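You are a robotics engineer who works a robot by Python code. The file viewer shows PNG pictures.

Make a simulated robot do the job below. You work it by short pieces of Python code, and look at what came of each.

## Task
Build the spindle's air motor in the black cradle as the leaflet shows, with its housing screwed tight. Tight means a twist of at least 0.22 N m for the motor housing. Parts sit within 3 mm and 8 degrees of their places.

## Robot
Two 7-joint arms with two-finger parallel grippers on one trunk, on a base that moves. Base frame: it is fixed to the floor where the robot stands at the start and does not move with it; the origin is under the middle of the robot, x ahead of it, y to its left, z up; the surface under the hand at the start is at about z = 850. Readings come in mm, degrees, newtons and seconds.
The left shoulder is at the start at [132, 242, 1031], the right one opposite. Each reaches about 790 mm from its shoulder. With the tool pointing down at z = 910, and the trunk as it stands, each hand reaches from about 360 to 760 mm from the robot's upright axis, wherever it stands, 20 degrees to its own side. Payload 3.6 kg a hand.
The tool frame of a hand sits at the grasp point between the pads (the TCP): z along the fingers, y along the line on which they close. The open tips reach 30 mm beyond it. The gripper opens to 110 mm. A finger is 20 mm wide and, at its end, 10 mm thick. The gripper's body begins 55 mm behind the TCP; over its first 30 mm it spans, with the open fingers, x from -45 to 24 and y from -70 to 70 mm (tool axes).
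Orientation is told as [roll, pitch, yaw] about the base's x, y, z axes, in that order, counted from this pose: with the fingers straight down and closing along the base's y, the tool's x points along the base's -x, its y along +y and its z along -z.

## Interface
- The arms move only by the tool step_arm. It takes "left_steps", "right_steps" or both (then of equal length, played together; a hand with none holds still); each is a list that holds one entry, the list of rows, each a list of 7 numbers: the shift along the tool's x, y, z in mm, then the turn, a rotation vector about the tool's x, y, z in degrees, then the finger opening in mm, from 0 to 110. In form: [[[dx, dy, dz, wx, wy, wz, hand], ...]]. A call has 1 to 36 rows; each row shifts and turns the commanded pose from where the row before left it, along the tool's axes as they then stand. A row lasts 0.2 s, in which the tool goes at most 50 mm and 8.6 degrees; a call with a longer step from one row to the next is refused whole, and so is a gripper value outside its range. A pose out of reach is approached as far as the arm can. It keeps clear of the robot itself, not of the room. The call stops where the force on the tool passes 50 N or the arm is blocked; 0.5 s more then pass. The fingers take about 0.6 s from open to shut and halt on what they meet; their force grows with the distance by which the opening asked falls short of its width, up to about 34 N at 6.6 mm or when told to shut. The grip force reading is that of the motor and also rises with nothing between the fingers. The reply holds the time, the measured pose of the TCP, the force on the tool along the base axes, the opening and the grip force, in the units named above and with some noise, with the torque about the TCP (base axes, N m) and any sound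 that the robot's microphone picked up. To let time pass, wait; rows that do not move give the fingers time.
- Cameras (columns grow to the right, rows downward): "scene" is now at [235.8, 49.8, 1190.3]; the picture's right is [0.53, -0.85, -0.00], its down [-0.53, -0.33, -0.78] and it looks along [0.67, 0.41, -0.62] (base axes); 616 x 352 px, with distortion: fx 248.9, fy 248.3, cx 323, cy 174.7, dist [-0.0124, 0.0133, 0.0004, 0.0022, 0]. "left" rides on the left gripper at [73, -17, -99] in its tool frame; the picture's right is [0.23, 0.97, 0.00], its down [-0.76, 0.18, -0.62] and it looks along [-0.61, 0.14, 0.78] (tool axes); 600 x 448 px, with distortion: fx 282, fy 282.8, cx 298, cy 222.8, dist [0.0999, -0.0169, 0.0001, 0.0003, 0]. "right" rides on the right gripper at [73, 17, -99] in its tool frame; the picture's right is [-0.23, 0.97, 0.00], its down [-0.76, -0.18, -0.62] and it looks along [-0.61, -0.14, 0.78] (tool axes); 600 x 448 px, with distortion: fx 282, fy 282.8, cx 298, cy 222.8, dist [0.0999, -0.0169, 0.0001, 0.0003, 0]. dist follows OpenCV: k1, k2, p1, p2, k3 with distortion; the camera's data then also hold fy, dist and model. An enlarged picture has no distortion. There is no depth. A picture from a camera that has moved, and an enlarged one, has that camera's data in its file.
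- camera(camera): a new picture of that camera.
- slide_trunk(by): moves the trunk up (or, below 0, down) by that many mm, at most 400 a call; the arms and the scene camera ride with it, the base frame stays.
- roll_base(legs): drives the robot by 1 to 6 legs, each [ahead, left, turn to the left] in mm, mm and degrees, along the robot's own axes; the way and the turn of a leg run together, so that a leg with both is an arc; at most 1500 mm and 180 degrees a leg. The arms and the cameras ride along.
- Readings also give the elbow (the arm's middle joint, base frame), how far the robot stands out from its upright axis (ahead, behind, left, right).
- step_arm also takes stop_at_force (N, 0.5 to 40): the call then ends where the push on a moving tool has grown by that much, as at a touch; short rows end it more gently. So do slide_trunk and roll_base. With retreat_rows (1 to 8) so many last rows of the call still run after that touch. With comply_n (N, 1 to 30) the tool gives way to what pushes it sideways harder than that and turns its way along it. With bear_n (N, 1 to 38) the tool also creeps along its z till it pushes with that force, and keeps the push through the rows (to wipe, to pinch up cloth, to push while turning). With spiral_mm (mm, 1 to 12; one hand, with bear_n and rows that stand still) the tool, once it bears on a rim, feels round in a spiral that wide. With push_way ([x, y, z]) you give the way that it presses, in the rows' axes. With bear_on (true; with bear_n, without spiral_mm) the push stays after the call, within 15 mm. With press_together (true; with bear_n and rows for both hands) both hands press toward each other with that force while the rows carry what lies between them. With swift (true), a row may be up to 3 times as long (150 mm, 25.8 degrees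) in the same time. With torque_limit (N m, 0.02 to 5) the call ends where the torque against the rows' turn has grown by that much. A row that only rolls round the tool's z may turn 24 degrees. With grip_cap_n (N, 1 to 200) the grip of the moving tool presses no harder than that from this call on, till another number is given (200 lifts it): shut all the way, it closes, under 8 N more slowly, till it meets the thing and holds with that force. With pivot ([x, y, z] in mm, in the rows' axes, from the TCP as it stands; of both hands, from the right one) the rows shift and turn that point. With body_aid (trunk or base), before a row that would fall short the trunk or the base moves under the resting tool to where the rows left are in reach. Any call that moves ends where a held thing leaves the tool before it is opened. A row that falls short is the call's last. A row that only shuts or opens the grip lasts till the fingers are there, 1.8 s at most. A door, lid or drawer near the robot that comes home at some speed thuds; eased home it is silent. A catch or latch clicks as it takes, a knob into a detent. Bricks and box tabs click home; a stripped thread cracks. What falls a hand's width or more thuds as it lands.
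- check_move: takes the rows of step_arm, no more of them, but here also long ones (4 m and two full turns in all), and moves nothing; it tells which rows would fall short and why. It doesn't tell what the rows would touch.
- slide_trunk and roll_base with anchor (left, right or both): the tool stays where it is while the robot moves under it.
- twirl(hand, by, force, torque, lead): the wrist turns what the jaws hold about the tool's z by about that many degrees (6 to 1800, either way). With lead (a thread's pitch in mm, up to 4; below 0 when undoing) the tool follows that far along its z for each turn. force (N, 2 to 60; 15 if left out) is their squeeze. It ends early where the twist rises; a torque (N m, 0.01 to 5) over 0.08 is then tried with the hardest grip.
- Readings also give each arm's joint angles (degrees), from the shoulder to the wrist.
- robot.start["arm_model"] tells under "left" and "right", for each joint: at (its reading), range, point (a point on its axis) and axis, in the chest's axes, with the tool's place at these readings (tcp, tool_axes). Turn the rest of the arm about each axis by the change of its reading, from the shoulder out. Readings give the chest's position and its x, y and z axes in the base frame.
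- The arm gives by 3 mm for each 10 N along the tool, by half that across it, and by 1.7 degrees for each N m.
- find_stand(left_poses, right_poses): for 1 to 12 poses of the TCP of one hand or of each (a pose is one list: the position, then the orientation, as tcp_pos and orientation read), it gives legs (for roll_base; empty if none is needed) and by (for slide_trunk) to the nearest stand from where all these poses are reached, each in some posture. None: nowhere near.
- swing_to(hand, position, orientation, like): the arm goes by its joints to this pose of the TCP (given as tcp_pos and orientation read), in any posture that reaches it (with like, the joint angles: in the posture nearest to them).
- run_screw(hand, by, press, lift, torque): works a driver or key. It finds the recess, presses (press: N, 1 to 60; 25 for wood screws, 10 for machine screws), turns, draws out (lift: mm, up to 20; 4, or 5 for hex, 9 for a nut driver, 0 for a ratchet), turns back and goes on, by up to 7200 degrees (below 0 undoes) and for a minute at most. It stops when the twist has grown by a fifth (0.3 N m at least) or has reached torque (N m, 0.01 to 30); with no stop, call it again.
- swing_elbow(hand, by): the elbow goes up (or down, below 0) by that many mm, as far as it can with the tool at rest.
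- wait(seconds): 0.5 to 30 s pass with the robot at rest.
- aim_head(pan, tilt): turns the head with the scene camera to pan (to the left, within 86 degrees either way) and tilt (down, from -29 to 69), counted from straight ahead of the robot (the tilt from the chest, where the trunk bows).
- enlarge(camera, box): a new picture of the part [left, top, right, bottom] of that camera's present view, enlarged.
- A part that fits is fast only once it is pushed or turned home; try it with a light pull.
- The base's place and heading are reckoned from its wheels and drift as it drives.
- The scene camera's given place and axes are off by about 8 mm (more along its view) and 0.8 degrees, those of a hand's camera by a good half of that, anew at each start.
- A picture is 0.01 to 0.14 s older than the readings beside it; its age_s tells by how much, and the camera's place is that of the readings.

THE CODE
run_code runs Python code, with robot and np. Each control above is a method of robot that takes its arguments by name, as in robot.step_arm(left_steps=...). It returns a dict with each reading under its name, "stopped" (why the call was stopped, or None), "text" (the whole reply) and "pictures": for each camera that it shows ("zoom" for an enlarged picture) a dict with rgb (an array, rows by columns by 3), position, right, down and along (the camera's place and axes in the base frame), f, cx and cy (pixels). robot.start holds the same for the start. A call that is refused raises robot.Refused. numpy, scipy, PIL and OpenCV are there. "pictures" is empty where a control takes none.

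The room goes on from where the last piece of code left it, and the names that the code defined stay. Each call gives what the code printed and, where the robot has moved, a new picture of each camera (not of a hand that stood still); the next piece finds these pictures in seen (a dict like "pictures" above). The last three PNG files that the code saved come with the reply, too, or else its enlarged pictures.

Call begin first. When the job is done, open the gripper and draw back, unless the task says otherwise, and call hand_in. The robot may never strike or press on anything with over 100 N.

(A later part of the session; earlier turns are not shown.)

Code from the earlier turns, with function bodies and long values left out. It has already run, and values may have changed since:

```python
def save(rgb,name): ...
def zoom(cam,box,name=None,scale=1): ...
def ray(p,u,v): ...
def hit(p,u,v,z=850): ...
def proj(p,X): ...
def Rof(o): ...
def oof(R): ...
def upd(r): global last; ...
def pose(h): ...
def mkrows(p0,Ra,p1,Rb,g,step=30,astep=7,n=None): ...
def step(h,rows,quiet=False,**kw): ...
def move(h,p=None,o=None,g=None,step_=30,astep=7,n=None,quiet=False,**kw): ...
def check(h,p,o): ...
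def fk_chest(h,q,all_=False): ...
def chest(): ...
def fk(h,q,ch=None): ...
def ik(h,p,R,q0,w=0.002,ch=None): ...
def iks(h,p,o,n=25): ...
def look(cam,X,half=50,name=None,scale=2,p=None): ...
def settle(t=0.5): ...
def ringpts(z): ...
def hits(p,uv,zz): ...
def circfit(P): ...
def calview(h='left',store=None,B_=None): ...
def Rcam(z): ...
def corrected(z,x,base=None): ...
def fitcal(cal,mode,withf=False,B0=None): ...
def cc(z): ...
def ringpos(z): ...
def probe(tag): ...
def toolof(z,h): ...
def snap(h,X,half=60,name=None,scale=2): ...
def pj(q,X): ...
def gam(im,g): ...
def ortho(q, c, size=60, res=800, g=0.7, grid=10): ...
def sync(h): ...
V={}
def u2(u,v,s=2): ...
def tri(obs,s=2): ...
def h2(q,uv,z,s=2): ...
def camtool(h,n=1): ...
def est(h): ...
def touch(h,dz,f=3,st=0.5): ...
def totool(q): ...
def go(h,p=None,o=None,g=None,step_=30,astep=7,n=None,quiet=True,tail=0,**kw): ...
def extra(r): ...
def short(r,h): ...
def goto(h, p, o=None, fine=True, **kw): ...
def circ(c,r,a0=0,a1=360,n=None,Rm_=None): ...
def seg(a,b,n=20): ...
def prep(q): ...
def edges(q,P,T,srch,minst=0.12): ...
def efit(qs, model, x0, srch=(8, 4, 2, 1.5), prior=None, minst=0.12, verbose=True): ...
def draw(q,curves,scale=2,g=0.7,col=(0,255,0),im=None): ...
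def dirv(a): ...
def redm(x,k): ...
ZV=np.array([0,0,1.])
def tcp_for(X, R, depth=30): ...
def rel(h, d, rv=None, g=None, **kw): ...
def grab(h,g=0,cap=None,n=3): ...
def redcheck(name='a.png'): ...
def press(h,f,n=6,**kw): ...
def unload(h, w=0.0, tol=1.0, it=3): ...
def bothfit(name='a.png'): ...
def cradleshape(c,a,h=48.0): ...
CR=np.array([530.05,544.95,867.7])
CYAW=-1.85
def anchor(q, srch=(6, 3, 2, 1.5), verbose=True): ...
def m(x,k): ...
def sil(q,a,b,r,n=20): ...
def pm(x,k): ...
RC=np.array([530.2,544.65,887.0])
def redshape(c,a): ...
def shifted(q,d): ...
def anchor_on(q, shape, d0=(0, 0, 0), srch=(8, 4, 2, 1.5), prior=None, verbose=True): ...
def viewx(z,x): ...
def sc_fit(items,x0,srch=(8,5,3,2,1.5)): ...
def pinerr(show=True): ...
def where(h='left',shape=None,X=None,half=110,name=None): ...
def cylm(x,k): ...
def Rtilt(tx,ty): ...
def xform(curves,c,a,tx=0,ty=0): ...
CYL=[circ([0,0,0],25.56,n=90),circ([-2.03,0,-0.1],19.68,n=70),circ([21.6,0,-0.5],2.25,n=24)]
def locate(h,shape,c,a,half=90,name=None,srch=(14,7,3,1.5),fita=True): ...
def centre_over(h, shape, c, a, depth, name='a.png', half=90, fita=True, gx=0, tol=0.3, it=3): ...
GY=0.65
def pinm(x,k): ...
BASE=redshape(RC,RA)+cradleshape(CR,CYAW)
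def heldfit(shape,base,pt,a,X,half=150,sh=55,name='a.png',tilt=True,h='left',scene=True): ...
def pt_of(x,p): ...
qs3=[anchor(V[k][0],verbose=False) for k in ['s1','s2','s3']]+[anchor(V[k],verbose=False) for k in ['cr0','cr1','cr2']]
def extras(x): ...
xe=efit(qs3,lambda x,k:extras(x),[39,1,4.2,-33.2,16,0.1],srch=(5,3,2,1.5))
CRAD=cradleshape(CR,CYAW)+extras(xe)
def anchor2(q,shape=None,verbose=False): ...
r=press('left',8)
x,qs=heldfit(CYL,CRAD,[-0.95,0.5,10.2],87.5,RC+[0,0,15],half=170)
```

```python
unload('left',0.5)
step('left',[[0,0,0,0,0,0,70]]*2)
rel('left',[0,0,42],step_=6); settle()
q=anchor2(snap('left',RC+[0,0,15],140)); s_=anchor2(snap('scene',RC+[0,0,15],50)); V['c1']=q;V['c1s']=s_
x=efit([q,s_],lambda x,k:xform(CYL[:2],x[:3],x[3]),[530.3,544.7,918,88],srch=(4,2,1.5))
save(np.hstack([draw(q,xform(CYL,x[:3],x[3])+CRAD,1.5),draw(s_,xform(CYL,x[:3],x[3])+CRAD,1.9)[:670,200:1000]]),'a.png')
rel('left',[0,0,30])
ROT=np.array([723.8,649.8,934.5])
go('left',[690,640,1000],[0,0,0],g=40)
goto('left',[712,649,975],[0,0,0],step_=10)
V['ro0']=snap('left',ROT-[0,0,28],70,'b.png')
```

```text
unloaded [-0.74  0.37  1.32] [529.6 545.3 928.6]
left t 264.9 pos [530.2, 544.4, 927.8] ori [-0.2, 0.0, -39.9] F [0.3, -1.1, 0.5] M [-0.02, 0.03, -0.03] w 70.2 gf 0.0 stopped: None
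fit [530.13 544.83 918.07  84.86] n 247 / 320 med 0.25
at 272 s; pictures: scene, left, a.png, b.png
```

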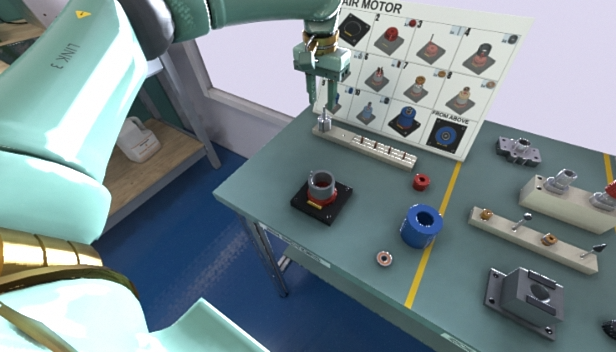

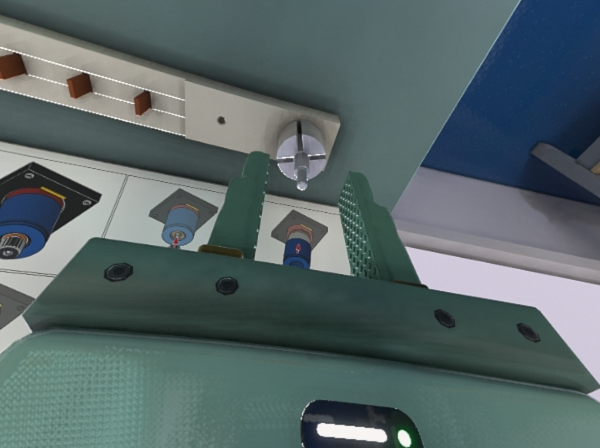

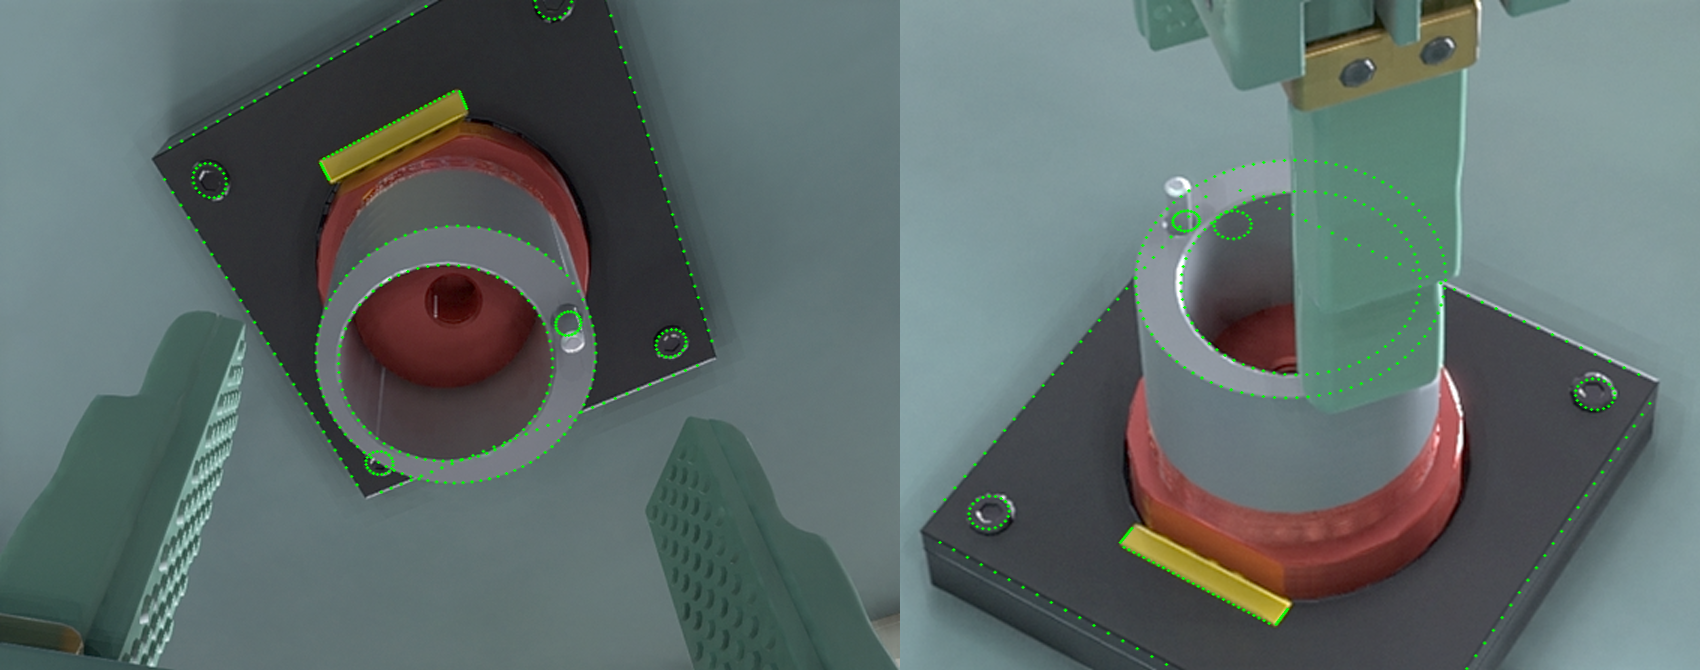

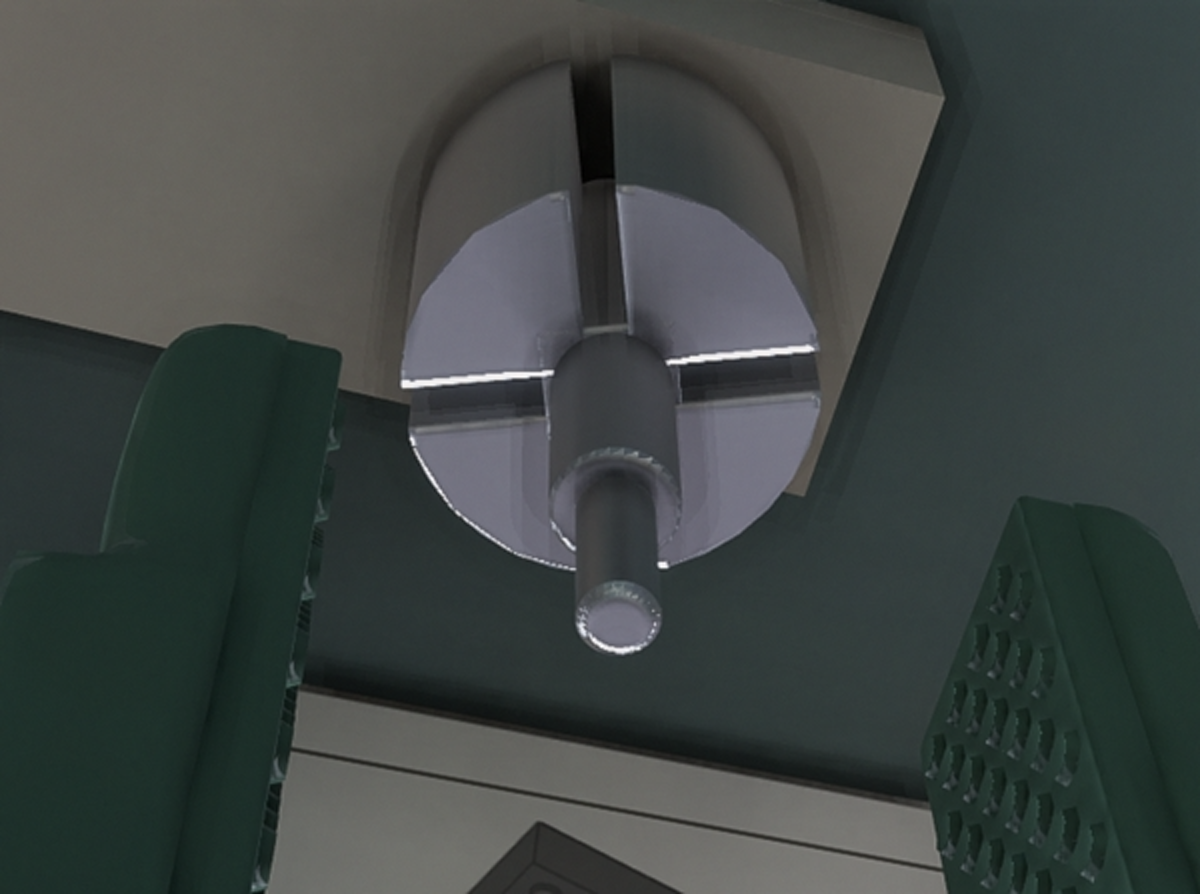

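```python
def rotshape(q,c,a,p):
    # origin: centre of the body's top face. p=[R,slot half width,shoulder h,tip h,r1,r2]
    c=np.array(c,float); L=[]
    for k in range(4):
        b=a+90*k; e=dirv(b); n=dirv(b+90)
        L.append(circ(c,p[0],b+12,b+78,n=14))
        for s in(-1,1): L.append(seg(c+e*7+n*s*p[1],c+e*15.5+n*s*p[1],10))
    L+=sil(q,c+ZV*3,c+ZV*(p[2]-1.5),p[4],14)+sil(q,c+ZV*(p[2]+2),c+ZV*(p[3]-1.5),p[5],12)
    L.append(circ(c+ZV*(p[3]-0.8),p[5],n=20)); L.append(circ(c+ZV*(p[2]-0.4),p[4],n=24))
    return L
qs=[V['ro0'],V['rk0'],V['rk1'],V['rk2']]
tips=[(618,618),(817,648),(738,438),(725,739)]
offs=[h2(q,uv,934)-[723.8,649.8,934] for q,uv in zip(qs,tips)]; print(offs)
def m(x,k): return rotshape(qs[k],x[:3]+np.r_[x[10+2*k:12+2*k],0],x[3],x[4:10])
x0=np.r_[723.8,649.8,898.5,17,17,1.9,19.5,36,5,3,np.concatenate([o[:2] for o in offs])]
xro=efit(qs,m,x0,srch=(5,3,2,1.5),prior=[2,2,2,9,1,1,2,2,1,1]+[.3]*8)
save(draw(qs[0],m(xro,0)),'a.png'); save(np.hstack([draw(qs[2],m(xro,2),3)[100:800,750:1350],draw(qs[3],m(xro,3),3)[550:1250,750:1350]]),'b.png')
```

```text
[array([-0.84,  0.6 ,  0.  ]), array([ 0.68, -0.48,  0.  ]), array([0.66, 0.04, 0.  ]), array([-0.8 ,  0.27,  0.  ])]
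fit [723.81 649.82 898.44  18.22  17.06   1.72  20.03  36.21   5.     2.99  -0.78   0.58   0.58  -0.51   0.64   0.04  -0.75   0.32] n 860 / 928 med 0.22
at 272 s; pictures: a.png, b.png
```

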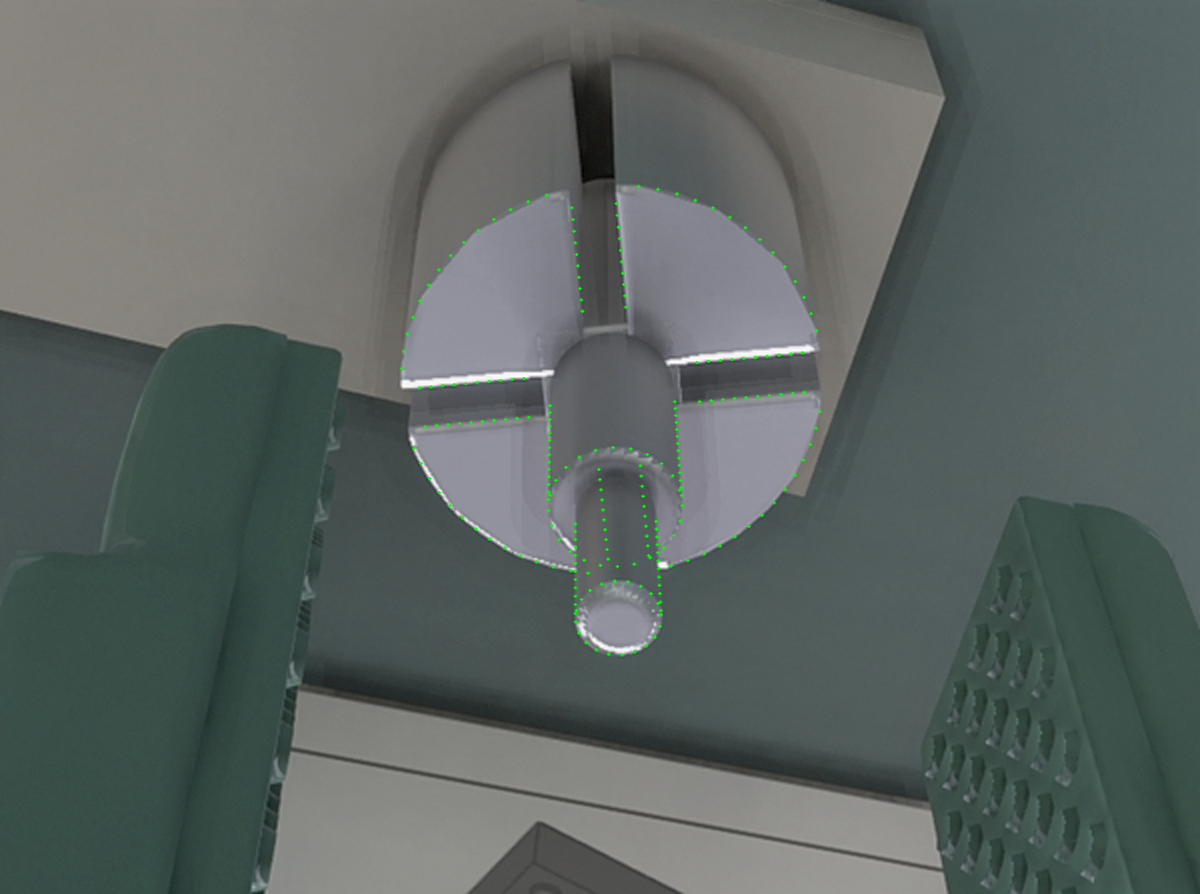

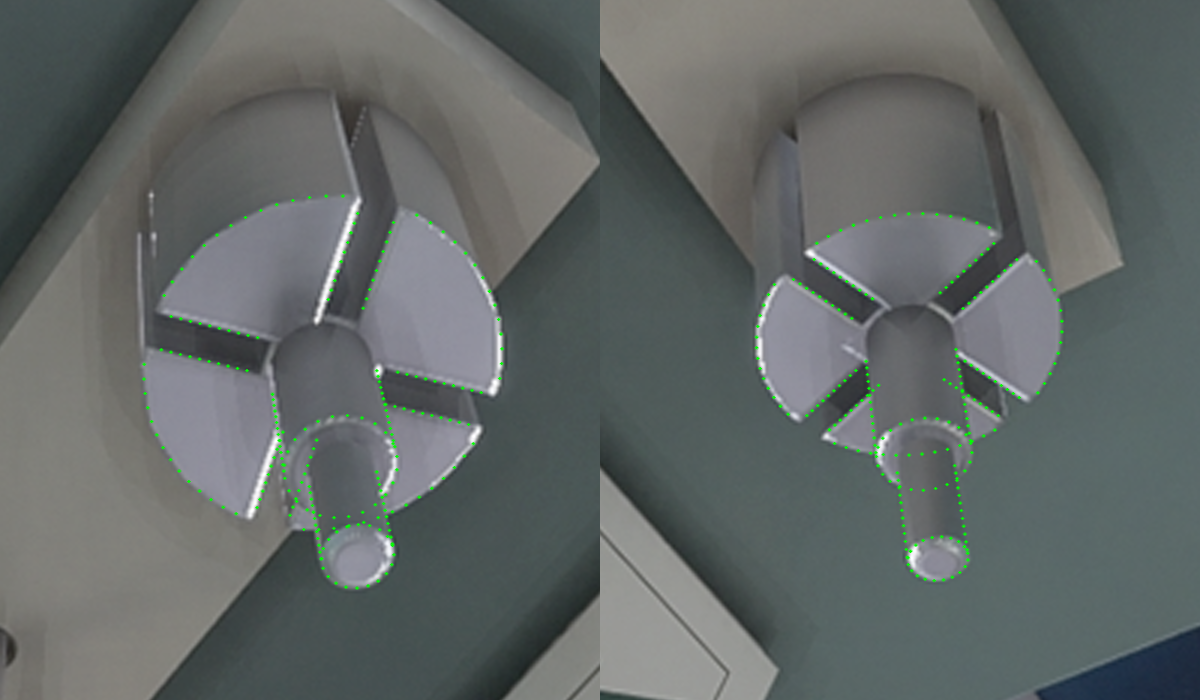

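```python
RP=xro[4:10].copy()
def rotlocate(c,a,half=90,name='a.png',srch=(12,6,3,1.5),q=None):
    q=q or snap('left',c,half); P,R=q['tool']
    x=efit([q],lambda x,k:rotshape(q,x[:3],x[3],RP),np.r_[c,a],srch=srch,prior=[3,3,3,9])
    print(' tool',P.round(2),oof(R).round(2),'rel',(R.T@(x[:3]-P)).round(2))
    if name: save(draw(q,rotshape(q,x[:3],x[3],RP)),name)
    return x,P,R,q
RT0=np.array([723.8,649.8,898.4]); Rg=Rof([0,0,0])
goto('left',tcp_for(RT0,Rg,72),Rg,g=30,step_=10)
x,P,R,q=rotlocate(RT0,18.2)
e=x[:3]-(P+R@[0,GY,36]); print(e)
rel('left',e,step_=3,stop_at_force=4); settle()
x,P,R,q=rotlocate(RT0,18.2)
```

```text
fit [723.62 650.84 898.67  18.24] n 214 / 232 med 0.26
 tool [723.25 648.69 972.31] [ 0.27 -0.1   0.02] rel [-0.25  1.8  73.65]
[  0.30915757   1.3271035  -37.63975829]
fit [723.   650.34 898.54  18.22] n 206 / 232 med 0.25
 tool [723.26 648.83 932.72] [ 0.2   0.03 -0.09] rel [ 0.24  1.4  34.18]
at 278 s; pictures: scene, left, a.png
```

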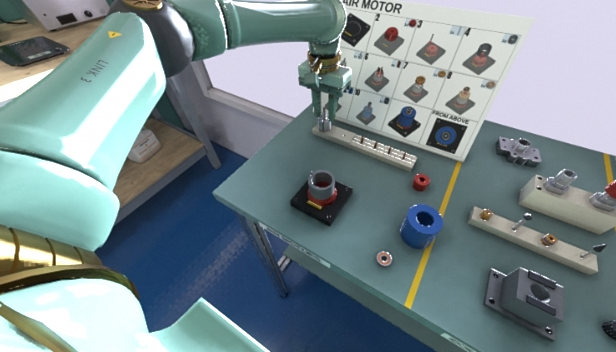

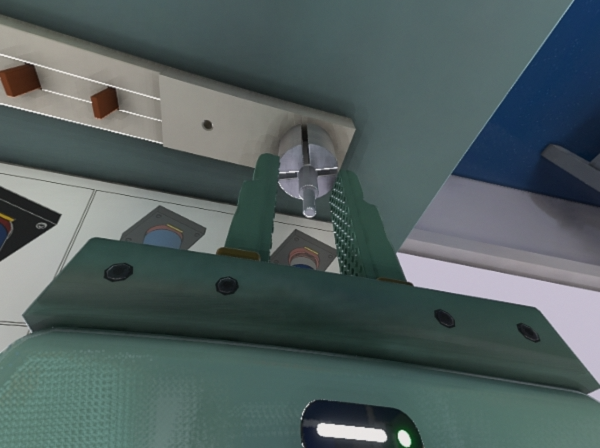

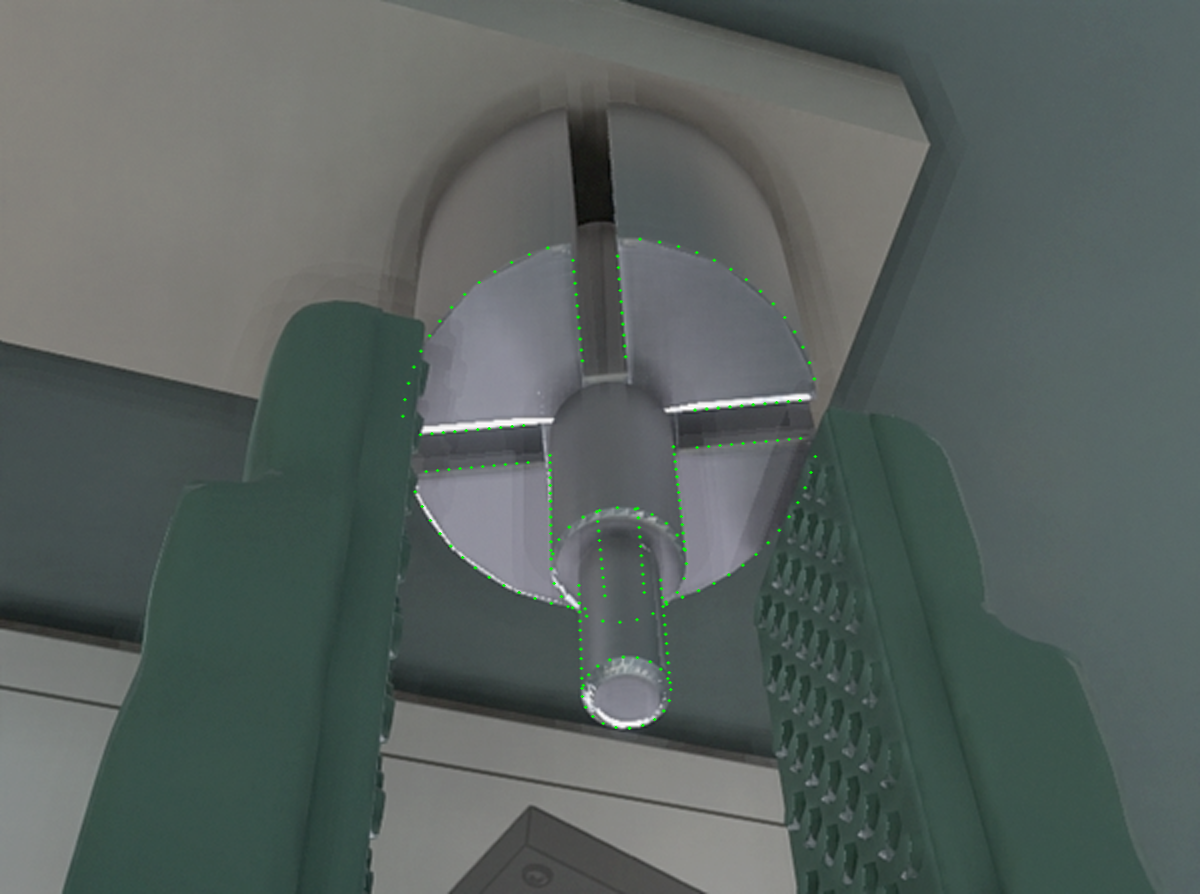

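```python
rel('left',[0,0.7,0.8]); settle()
step('left',[[0,0,0,0,0,0,16]]*2,quiet=True)
grab('left',0)
rel('left',[0,0,22],step_=2,stop_at_force=8); rel('left',[0,0,25],step_=6); r=settle(); short(r,'left'); print(r['left_mean force'])
P,R=est('left')
q=snap('left',P+[0,0,-25],100)
def rotfit(qs,x0,prior=[3,3,3,9,2,2],srch=(8,4,2,1.5),stub=None):
    def m(x,k):
        q=qs[k]; M=Rtilt(x[4],x[5]); c=x[:3]
        qq={'position':M.T@(q['position']-c)}
        L=rotshape(qq,[0,0,0],x[3],RP)+sil(qq,[0,0,-26],[0,0,-3],RP[0],14)
        return [(Pp@M.T+c,T@M.T) for Pp,T in L]
    x=efit(qs,m,x0,srch=srch,prior=prior); return x,m
P,R=q['tool']; x,m=rotfit([q],np.r_[P+R@[0.2,0.6,35],18.2,0,0]); print(R.T@(x[:3]-P),oof(R))
save(draw(q,m(x,0)),'a.png'); s_=snap('scene',P+[0,0,-55],50,'b.png')
```

```text
left t 281.1 pos [723.9, 650.2, 933.7] ori [0.1, 0.2, -0.1] F [-0.4, 0.1, -0.5] M [-0.01, 0.01, 0.01] w 9.2 gf 34.5 stopped: None
left t 285.8 pos [723.0, 650.0, 981.5] ori [0.1, 0.2, -0.1] F [-0.7, -0.2, -1.9] M [0.02, 0.01, 0.0] w 9.2 gf 34.2 stopped: None
[-0.02, -0.14, -1.93]
fit [724.12 651.22 946.36  18.61  -0.5   -0.35] n 166 / 260 med 0.53
[ 0.59140377  0.48040314 34.61975695] [ 0.12401437  0.04760322 -0.11399777]
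at 286 s; pictures: scene, left, a.png, b.png
```

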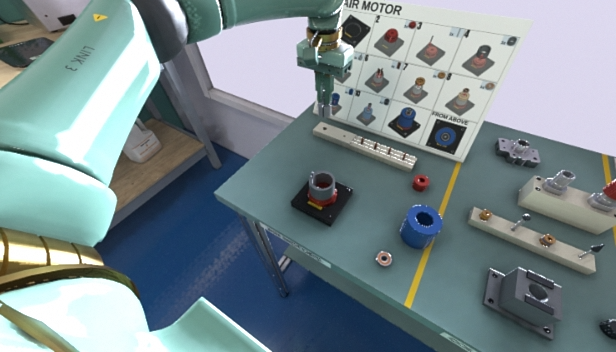

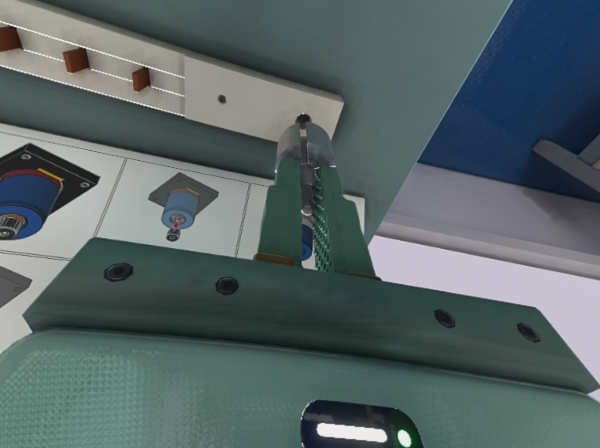

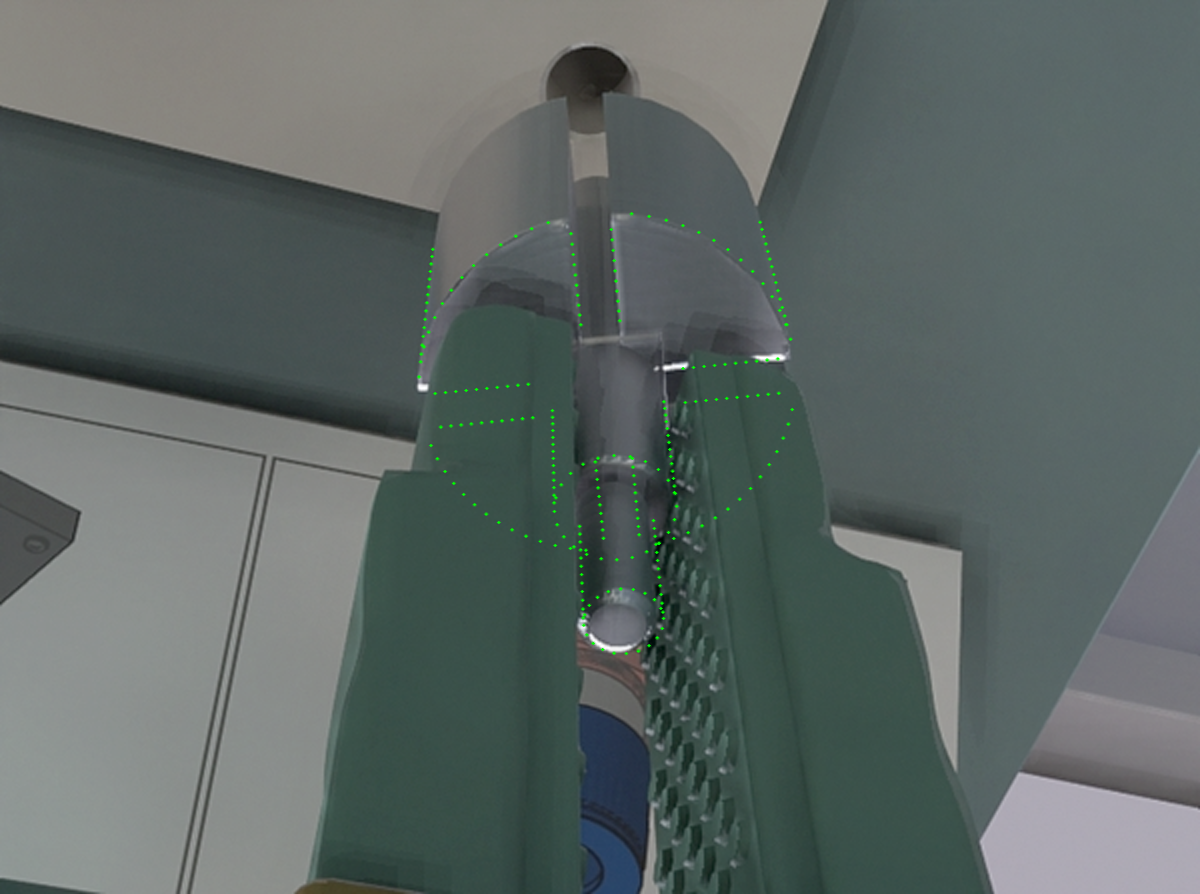

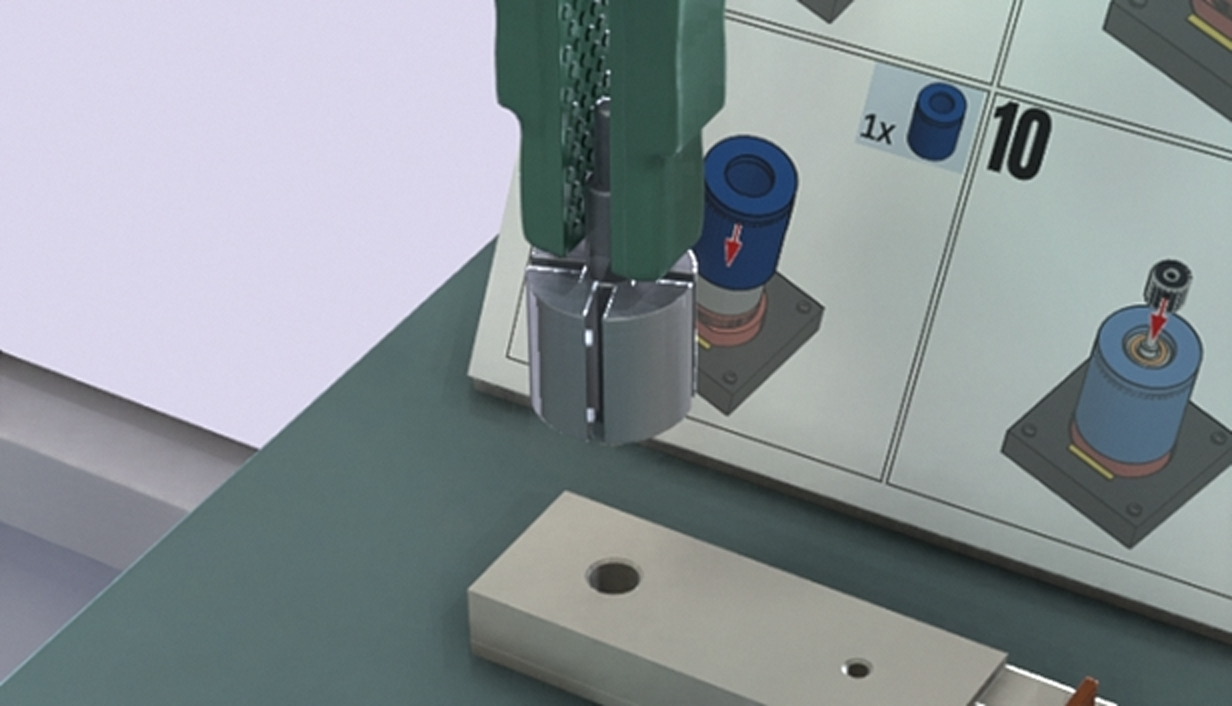

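```python
rel('left',[0,0,38],step_=10)
Rp=Rof([0,0,-110.3]); AX=np.array([530.15,544.8,918.0]); pt=np.array([0.45,0.55,34.7])
go('left',AX+[0,0,102]-Rp@[pt[0],pt[1],0],Rp,step_=15,astep=6)
goto('left',AX+[0,0,29+14]-Rp@pt,Rp,step_=5)
def rotheld(name='a.png'):
    q=anchor2(snap('left',AX+[0,0,5],130)); s_=anchor2(snap('scene',AX+[0,0,10],50)); P,R=q['tool']
    x,m=rotfit([q,s_],np.r_[P+R@pt,-1.85,0,0],prior=[2,2,2,3,.5,.5],srch=(5,3,2,1.5))
    print(' in tool',(R.T@(x[:3]-P)).round(2),oof(R).round(2),'by grip',(P+R@pt).round(2))
    cy=xform(CYL[:2],AX,87.5)
    if name: save(np.hstack([draw(q,m(x,0)+CRAD+cy,1.5),draw(s_,m(x,1)+CRAD+cy,1.9)[:670,200:1000]]),name)
    return x
x=rotheld()
```

```text
fit [529.92 543.2  959.13  -2.26   0.68   0.18] n 359 / 520 med 0.49
 in tool [ 0.39  0.41 36.15] [  -0.02    0.07 -110.34] by grip [530.07 543.2  960.58]
at 294 s; pictures: scene, left, a.png
```

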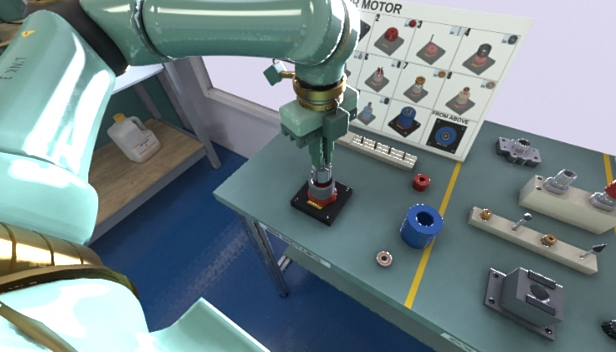

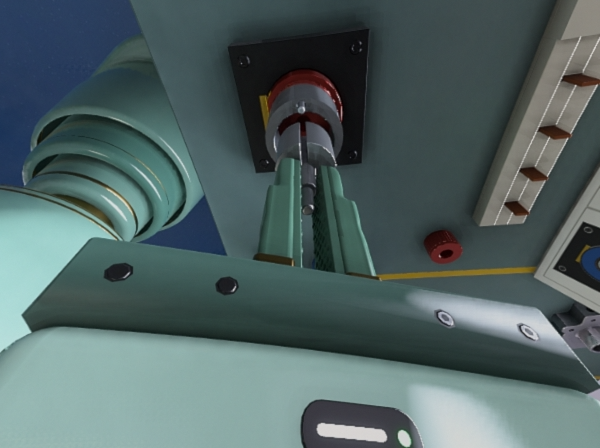

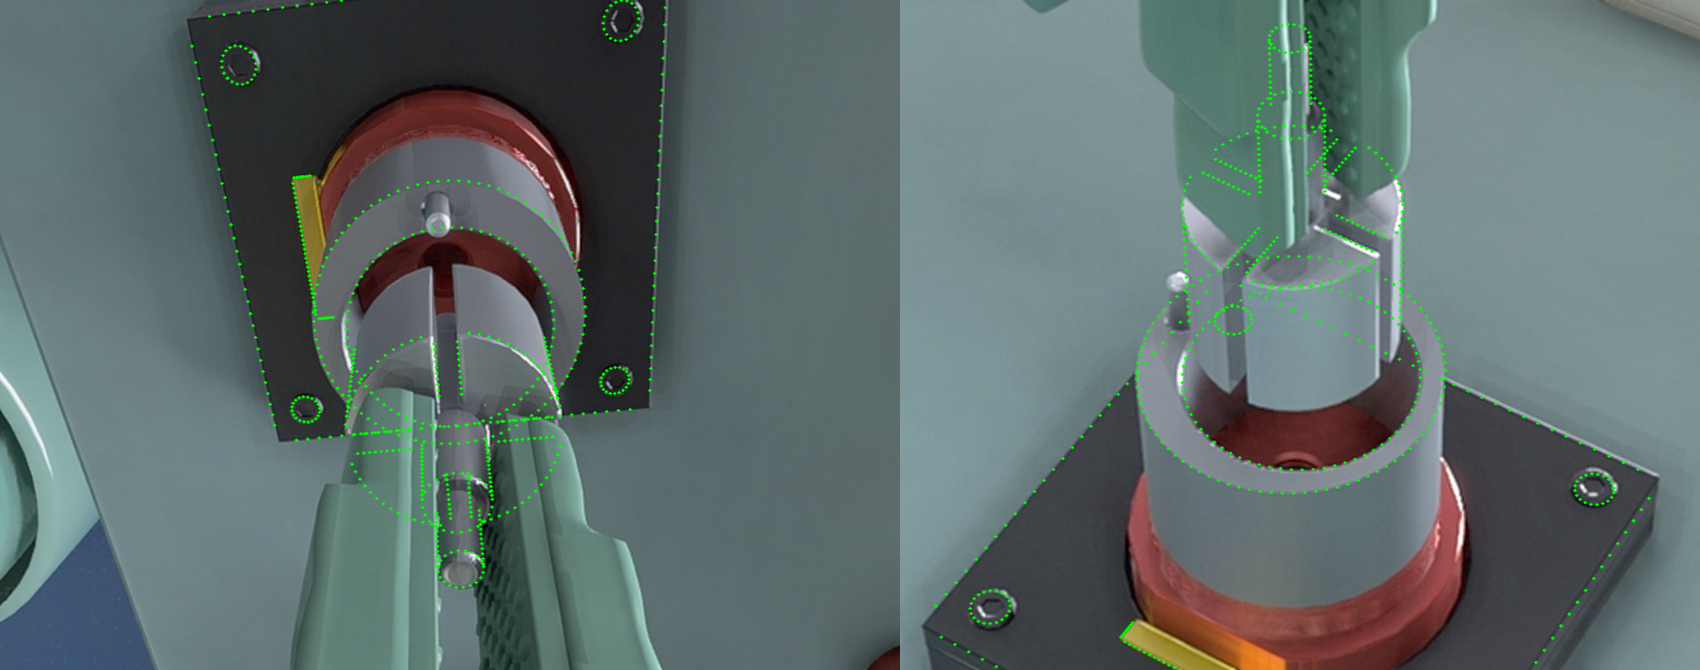

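```python
rel('left',[0.1,0.2,-26],n=26,stop_at_force=4); r=settle(); print(r['left_mean force'])
x=rotheld(None)
e=AX-x[:3]; rel('left',[e[0],e[1]-0.15,0],n=2); r=settle(); print(r['left_mean force'])
x=rotheld()
```

```text
[0.14, -0.1, -2.01]
fit [529.8  543.39 933.99  -2.42   0.16   0.14] n 352 / 520 med 0.39
 in tool [ 0.15  0.5  35.97] [   0.08   -0.03 -110.33] by grip [529.95 543.65 935.26]
[0.15, 0.16, -2.33]
fit [530.47 544.41 933.84  -2.07   0.1    0.03] n 354 / 520 med 0.43
 in tool [ 0.2   0.52 35.82] [   0.13   -0.02 -110.29] by grip [530.58 544.64 934.96]
at 302 s; pictures: scene, left, a.png
```

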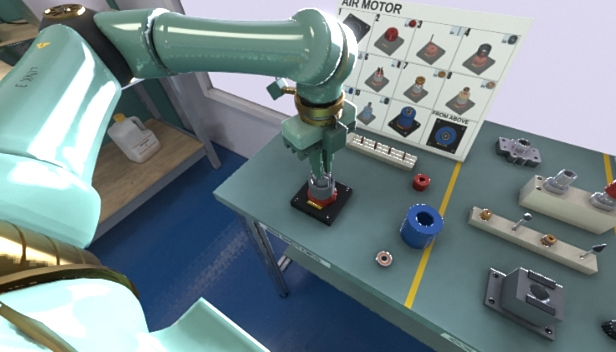

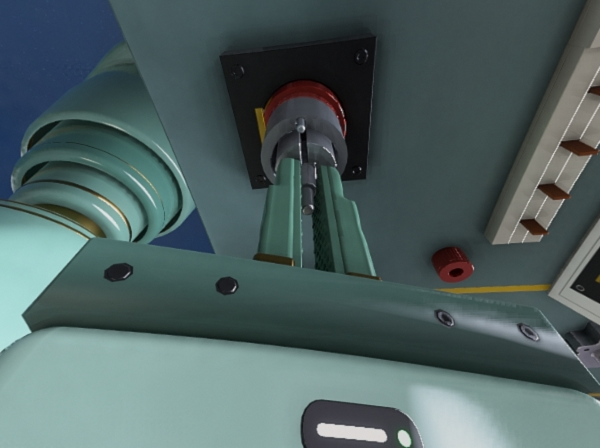

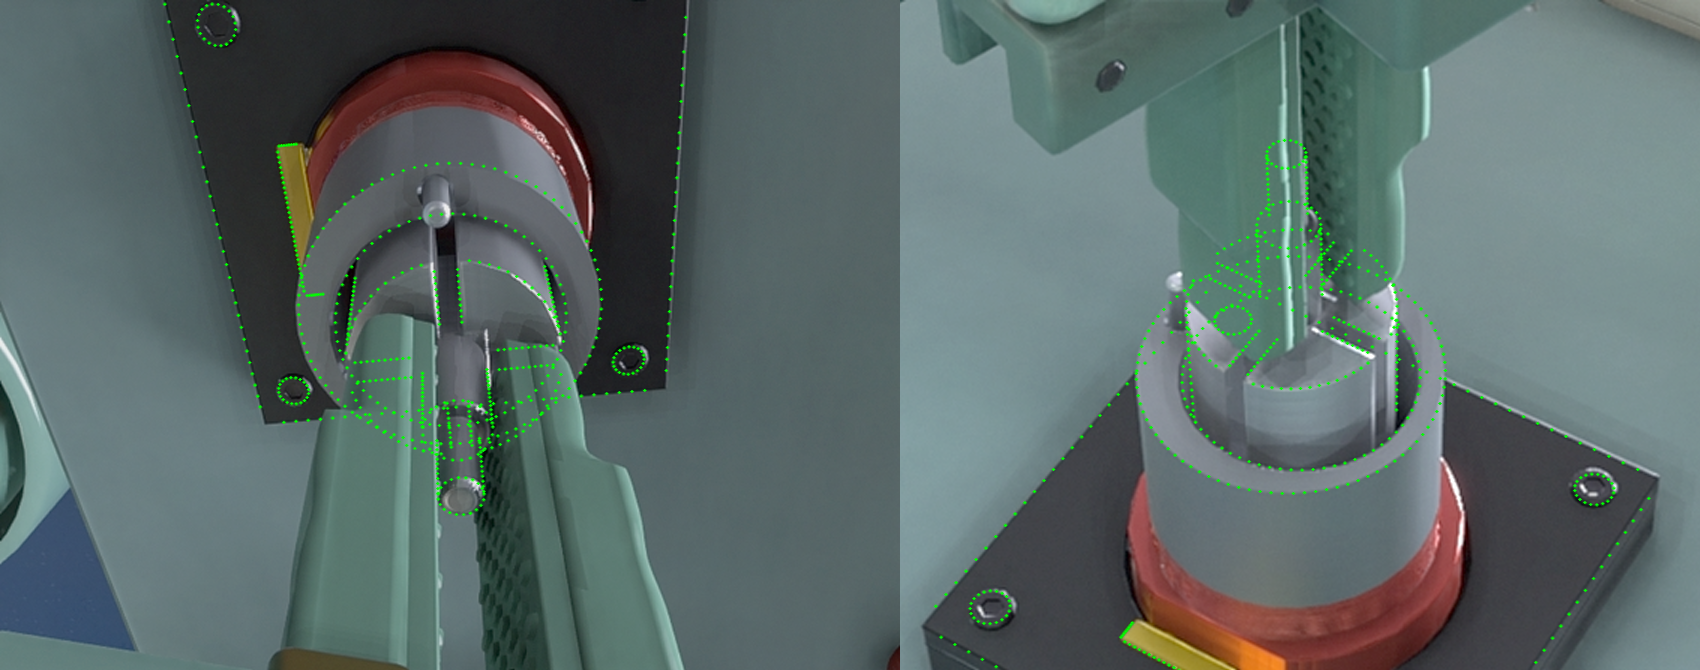

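```python
rel('left',[-0.25,0.1,0])
r=touch('left',18,5,0.5); r=settle(); print(r['left_mean force'],r['left_moment'])
x=rotheld()
```

```text
[-0.15, -1.38, 1.27] [-0.06, 0.0, -0.03]
fit [530.38 545.3  917.93  -2.36  -0.02   0.09] n 334 / 520 med 0.41
 in tool [ 0.12  0.52 35.89] [   0.17   -0.08 -110.32] by grip [530.51 545.61 919.12]
at 310 s; pictures: scene, left, a.png
```

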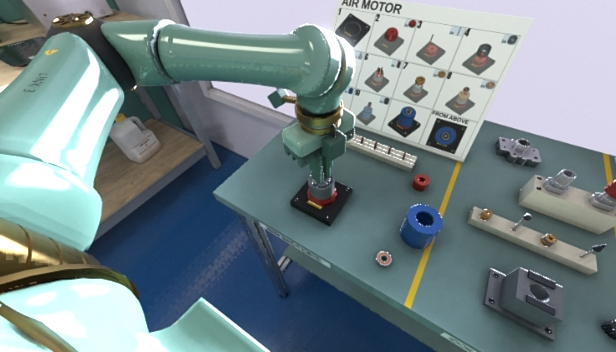

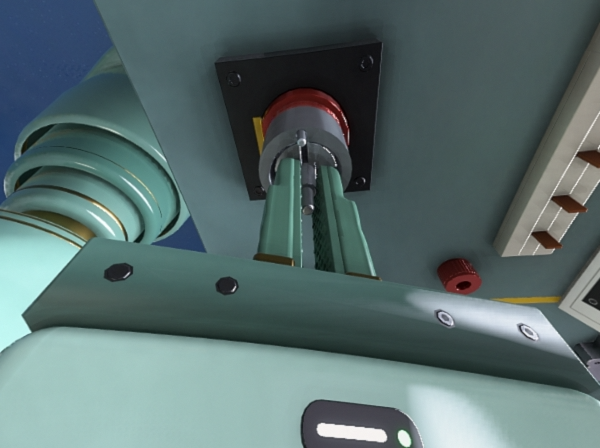

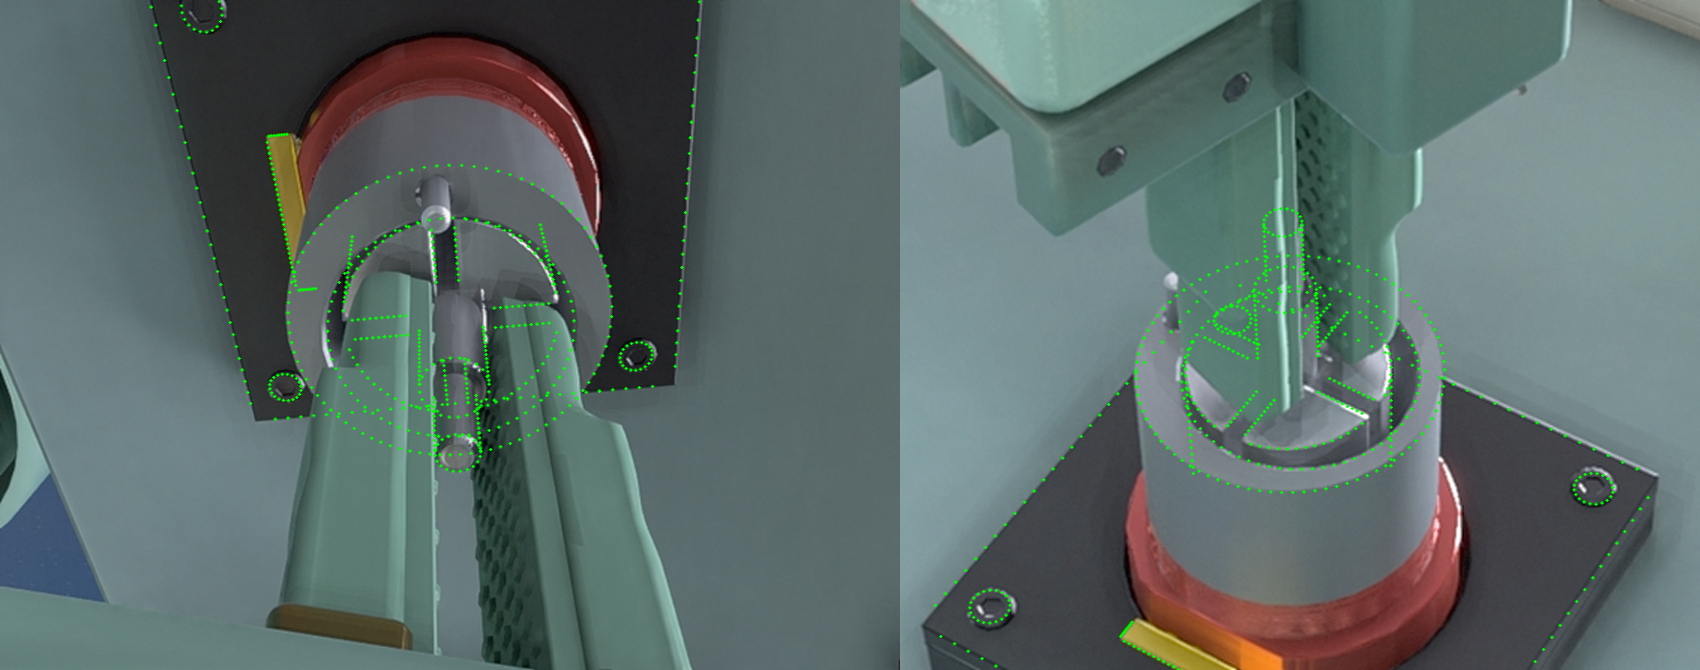

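```python
rel('left',[0,-0.4,0])
r=press('left',8); x=rotheld(None)
unload('left',0.5)
step('left',[[0,0,0,0,0,0,18]]*2)
rel('left',[0,0,42],step_=5); step('left',[[0,0,0,0,0,0,70]]*2,quiet=True); settle()
def asm_look(name='a.png',x0=None,half=130):
    q=anchor2(snap('left',AX+[0,0,-10],half)); s_=anchor2(snap('scene',AX+[0,0,5],50))
    x=efit([q,s_],lambda x,k:rotshape([q,s_][k],x[:3],x[3],RP),np.r_[AX,-2] if x0 is None else x0,srch=(5,3,2,1.5))
    xc_=efit([q,s_],lambda x,k:xform(CYL[:2],x[:3],87.5),AX,srch=(4,2,1.5))
    cy=xform(CYL[:2],xc_,87.5)
    if name: save(np.hstack([draw(q,rotshape(q,x[:3],x[3],RP)+CRAD+cy,1.5),draw(s_,rotshape(s_,x[:3],x[3],RP)+CRAD+cy,1.9)[:670,200:1000]]),name)
    return x,q,s_
xrot,V['r1'],V['r1s']=asm_look()
go('left',[640,520,1000],[0,0,-40],g=70,step_=20)
go('left',[705,510,945],[0,0,-40],step_=15); settle(); V['v1']=snap('left',[720,488,875],160,'b.png')
go('left',[700,465,945],[0,0,35],step_=15); settle(); V['v2']=snap('left',[720,488,875],160,'c.png')
```

```text
left t 311.7 pos [529.9, 545.9, 954.5] ori [0.3, 0.0, -110.3] F [1.6, -0.3, 5.9] M [-0.01, 0.05, -0.02] w 9.2 gf 34.2 stopped: None
  mean F [1.51, -0.04, 5.84]
fit [530.3  545.26 918.04  -2.25   0.2   -0.07] n 323 / 520 med 0.42
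 in tool [ 0.22  0.48 35.77] [   0.19    0.15 -110.3 ] by grip [530.44 545.45 919.11]
unloaded [ 0.47  0.1  -1.66] [530.  545.3 954.4]
left t 315.0 pos [528.8, 546.3, 954.2] ori [0.1, -0.1, -110.3] F [0.5, 0.9, 0.6] M [0.0, 0.01, 0.02] w 18.2 gf 0.1 stopped: None
fit [530.35 545.04 918.01  -2.33] n 448 / 464 med 0.25
fit [529.91 545.03 918.48] n 305 / 320 med 0.33
at 326 s; pictures: scene, left, a.png, b.png, c.png
```

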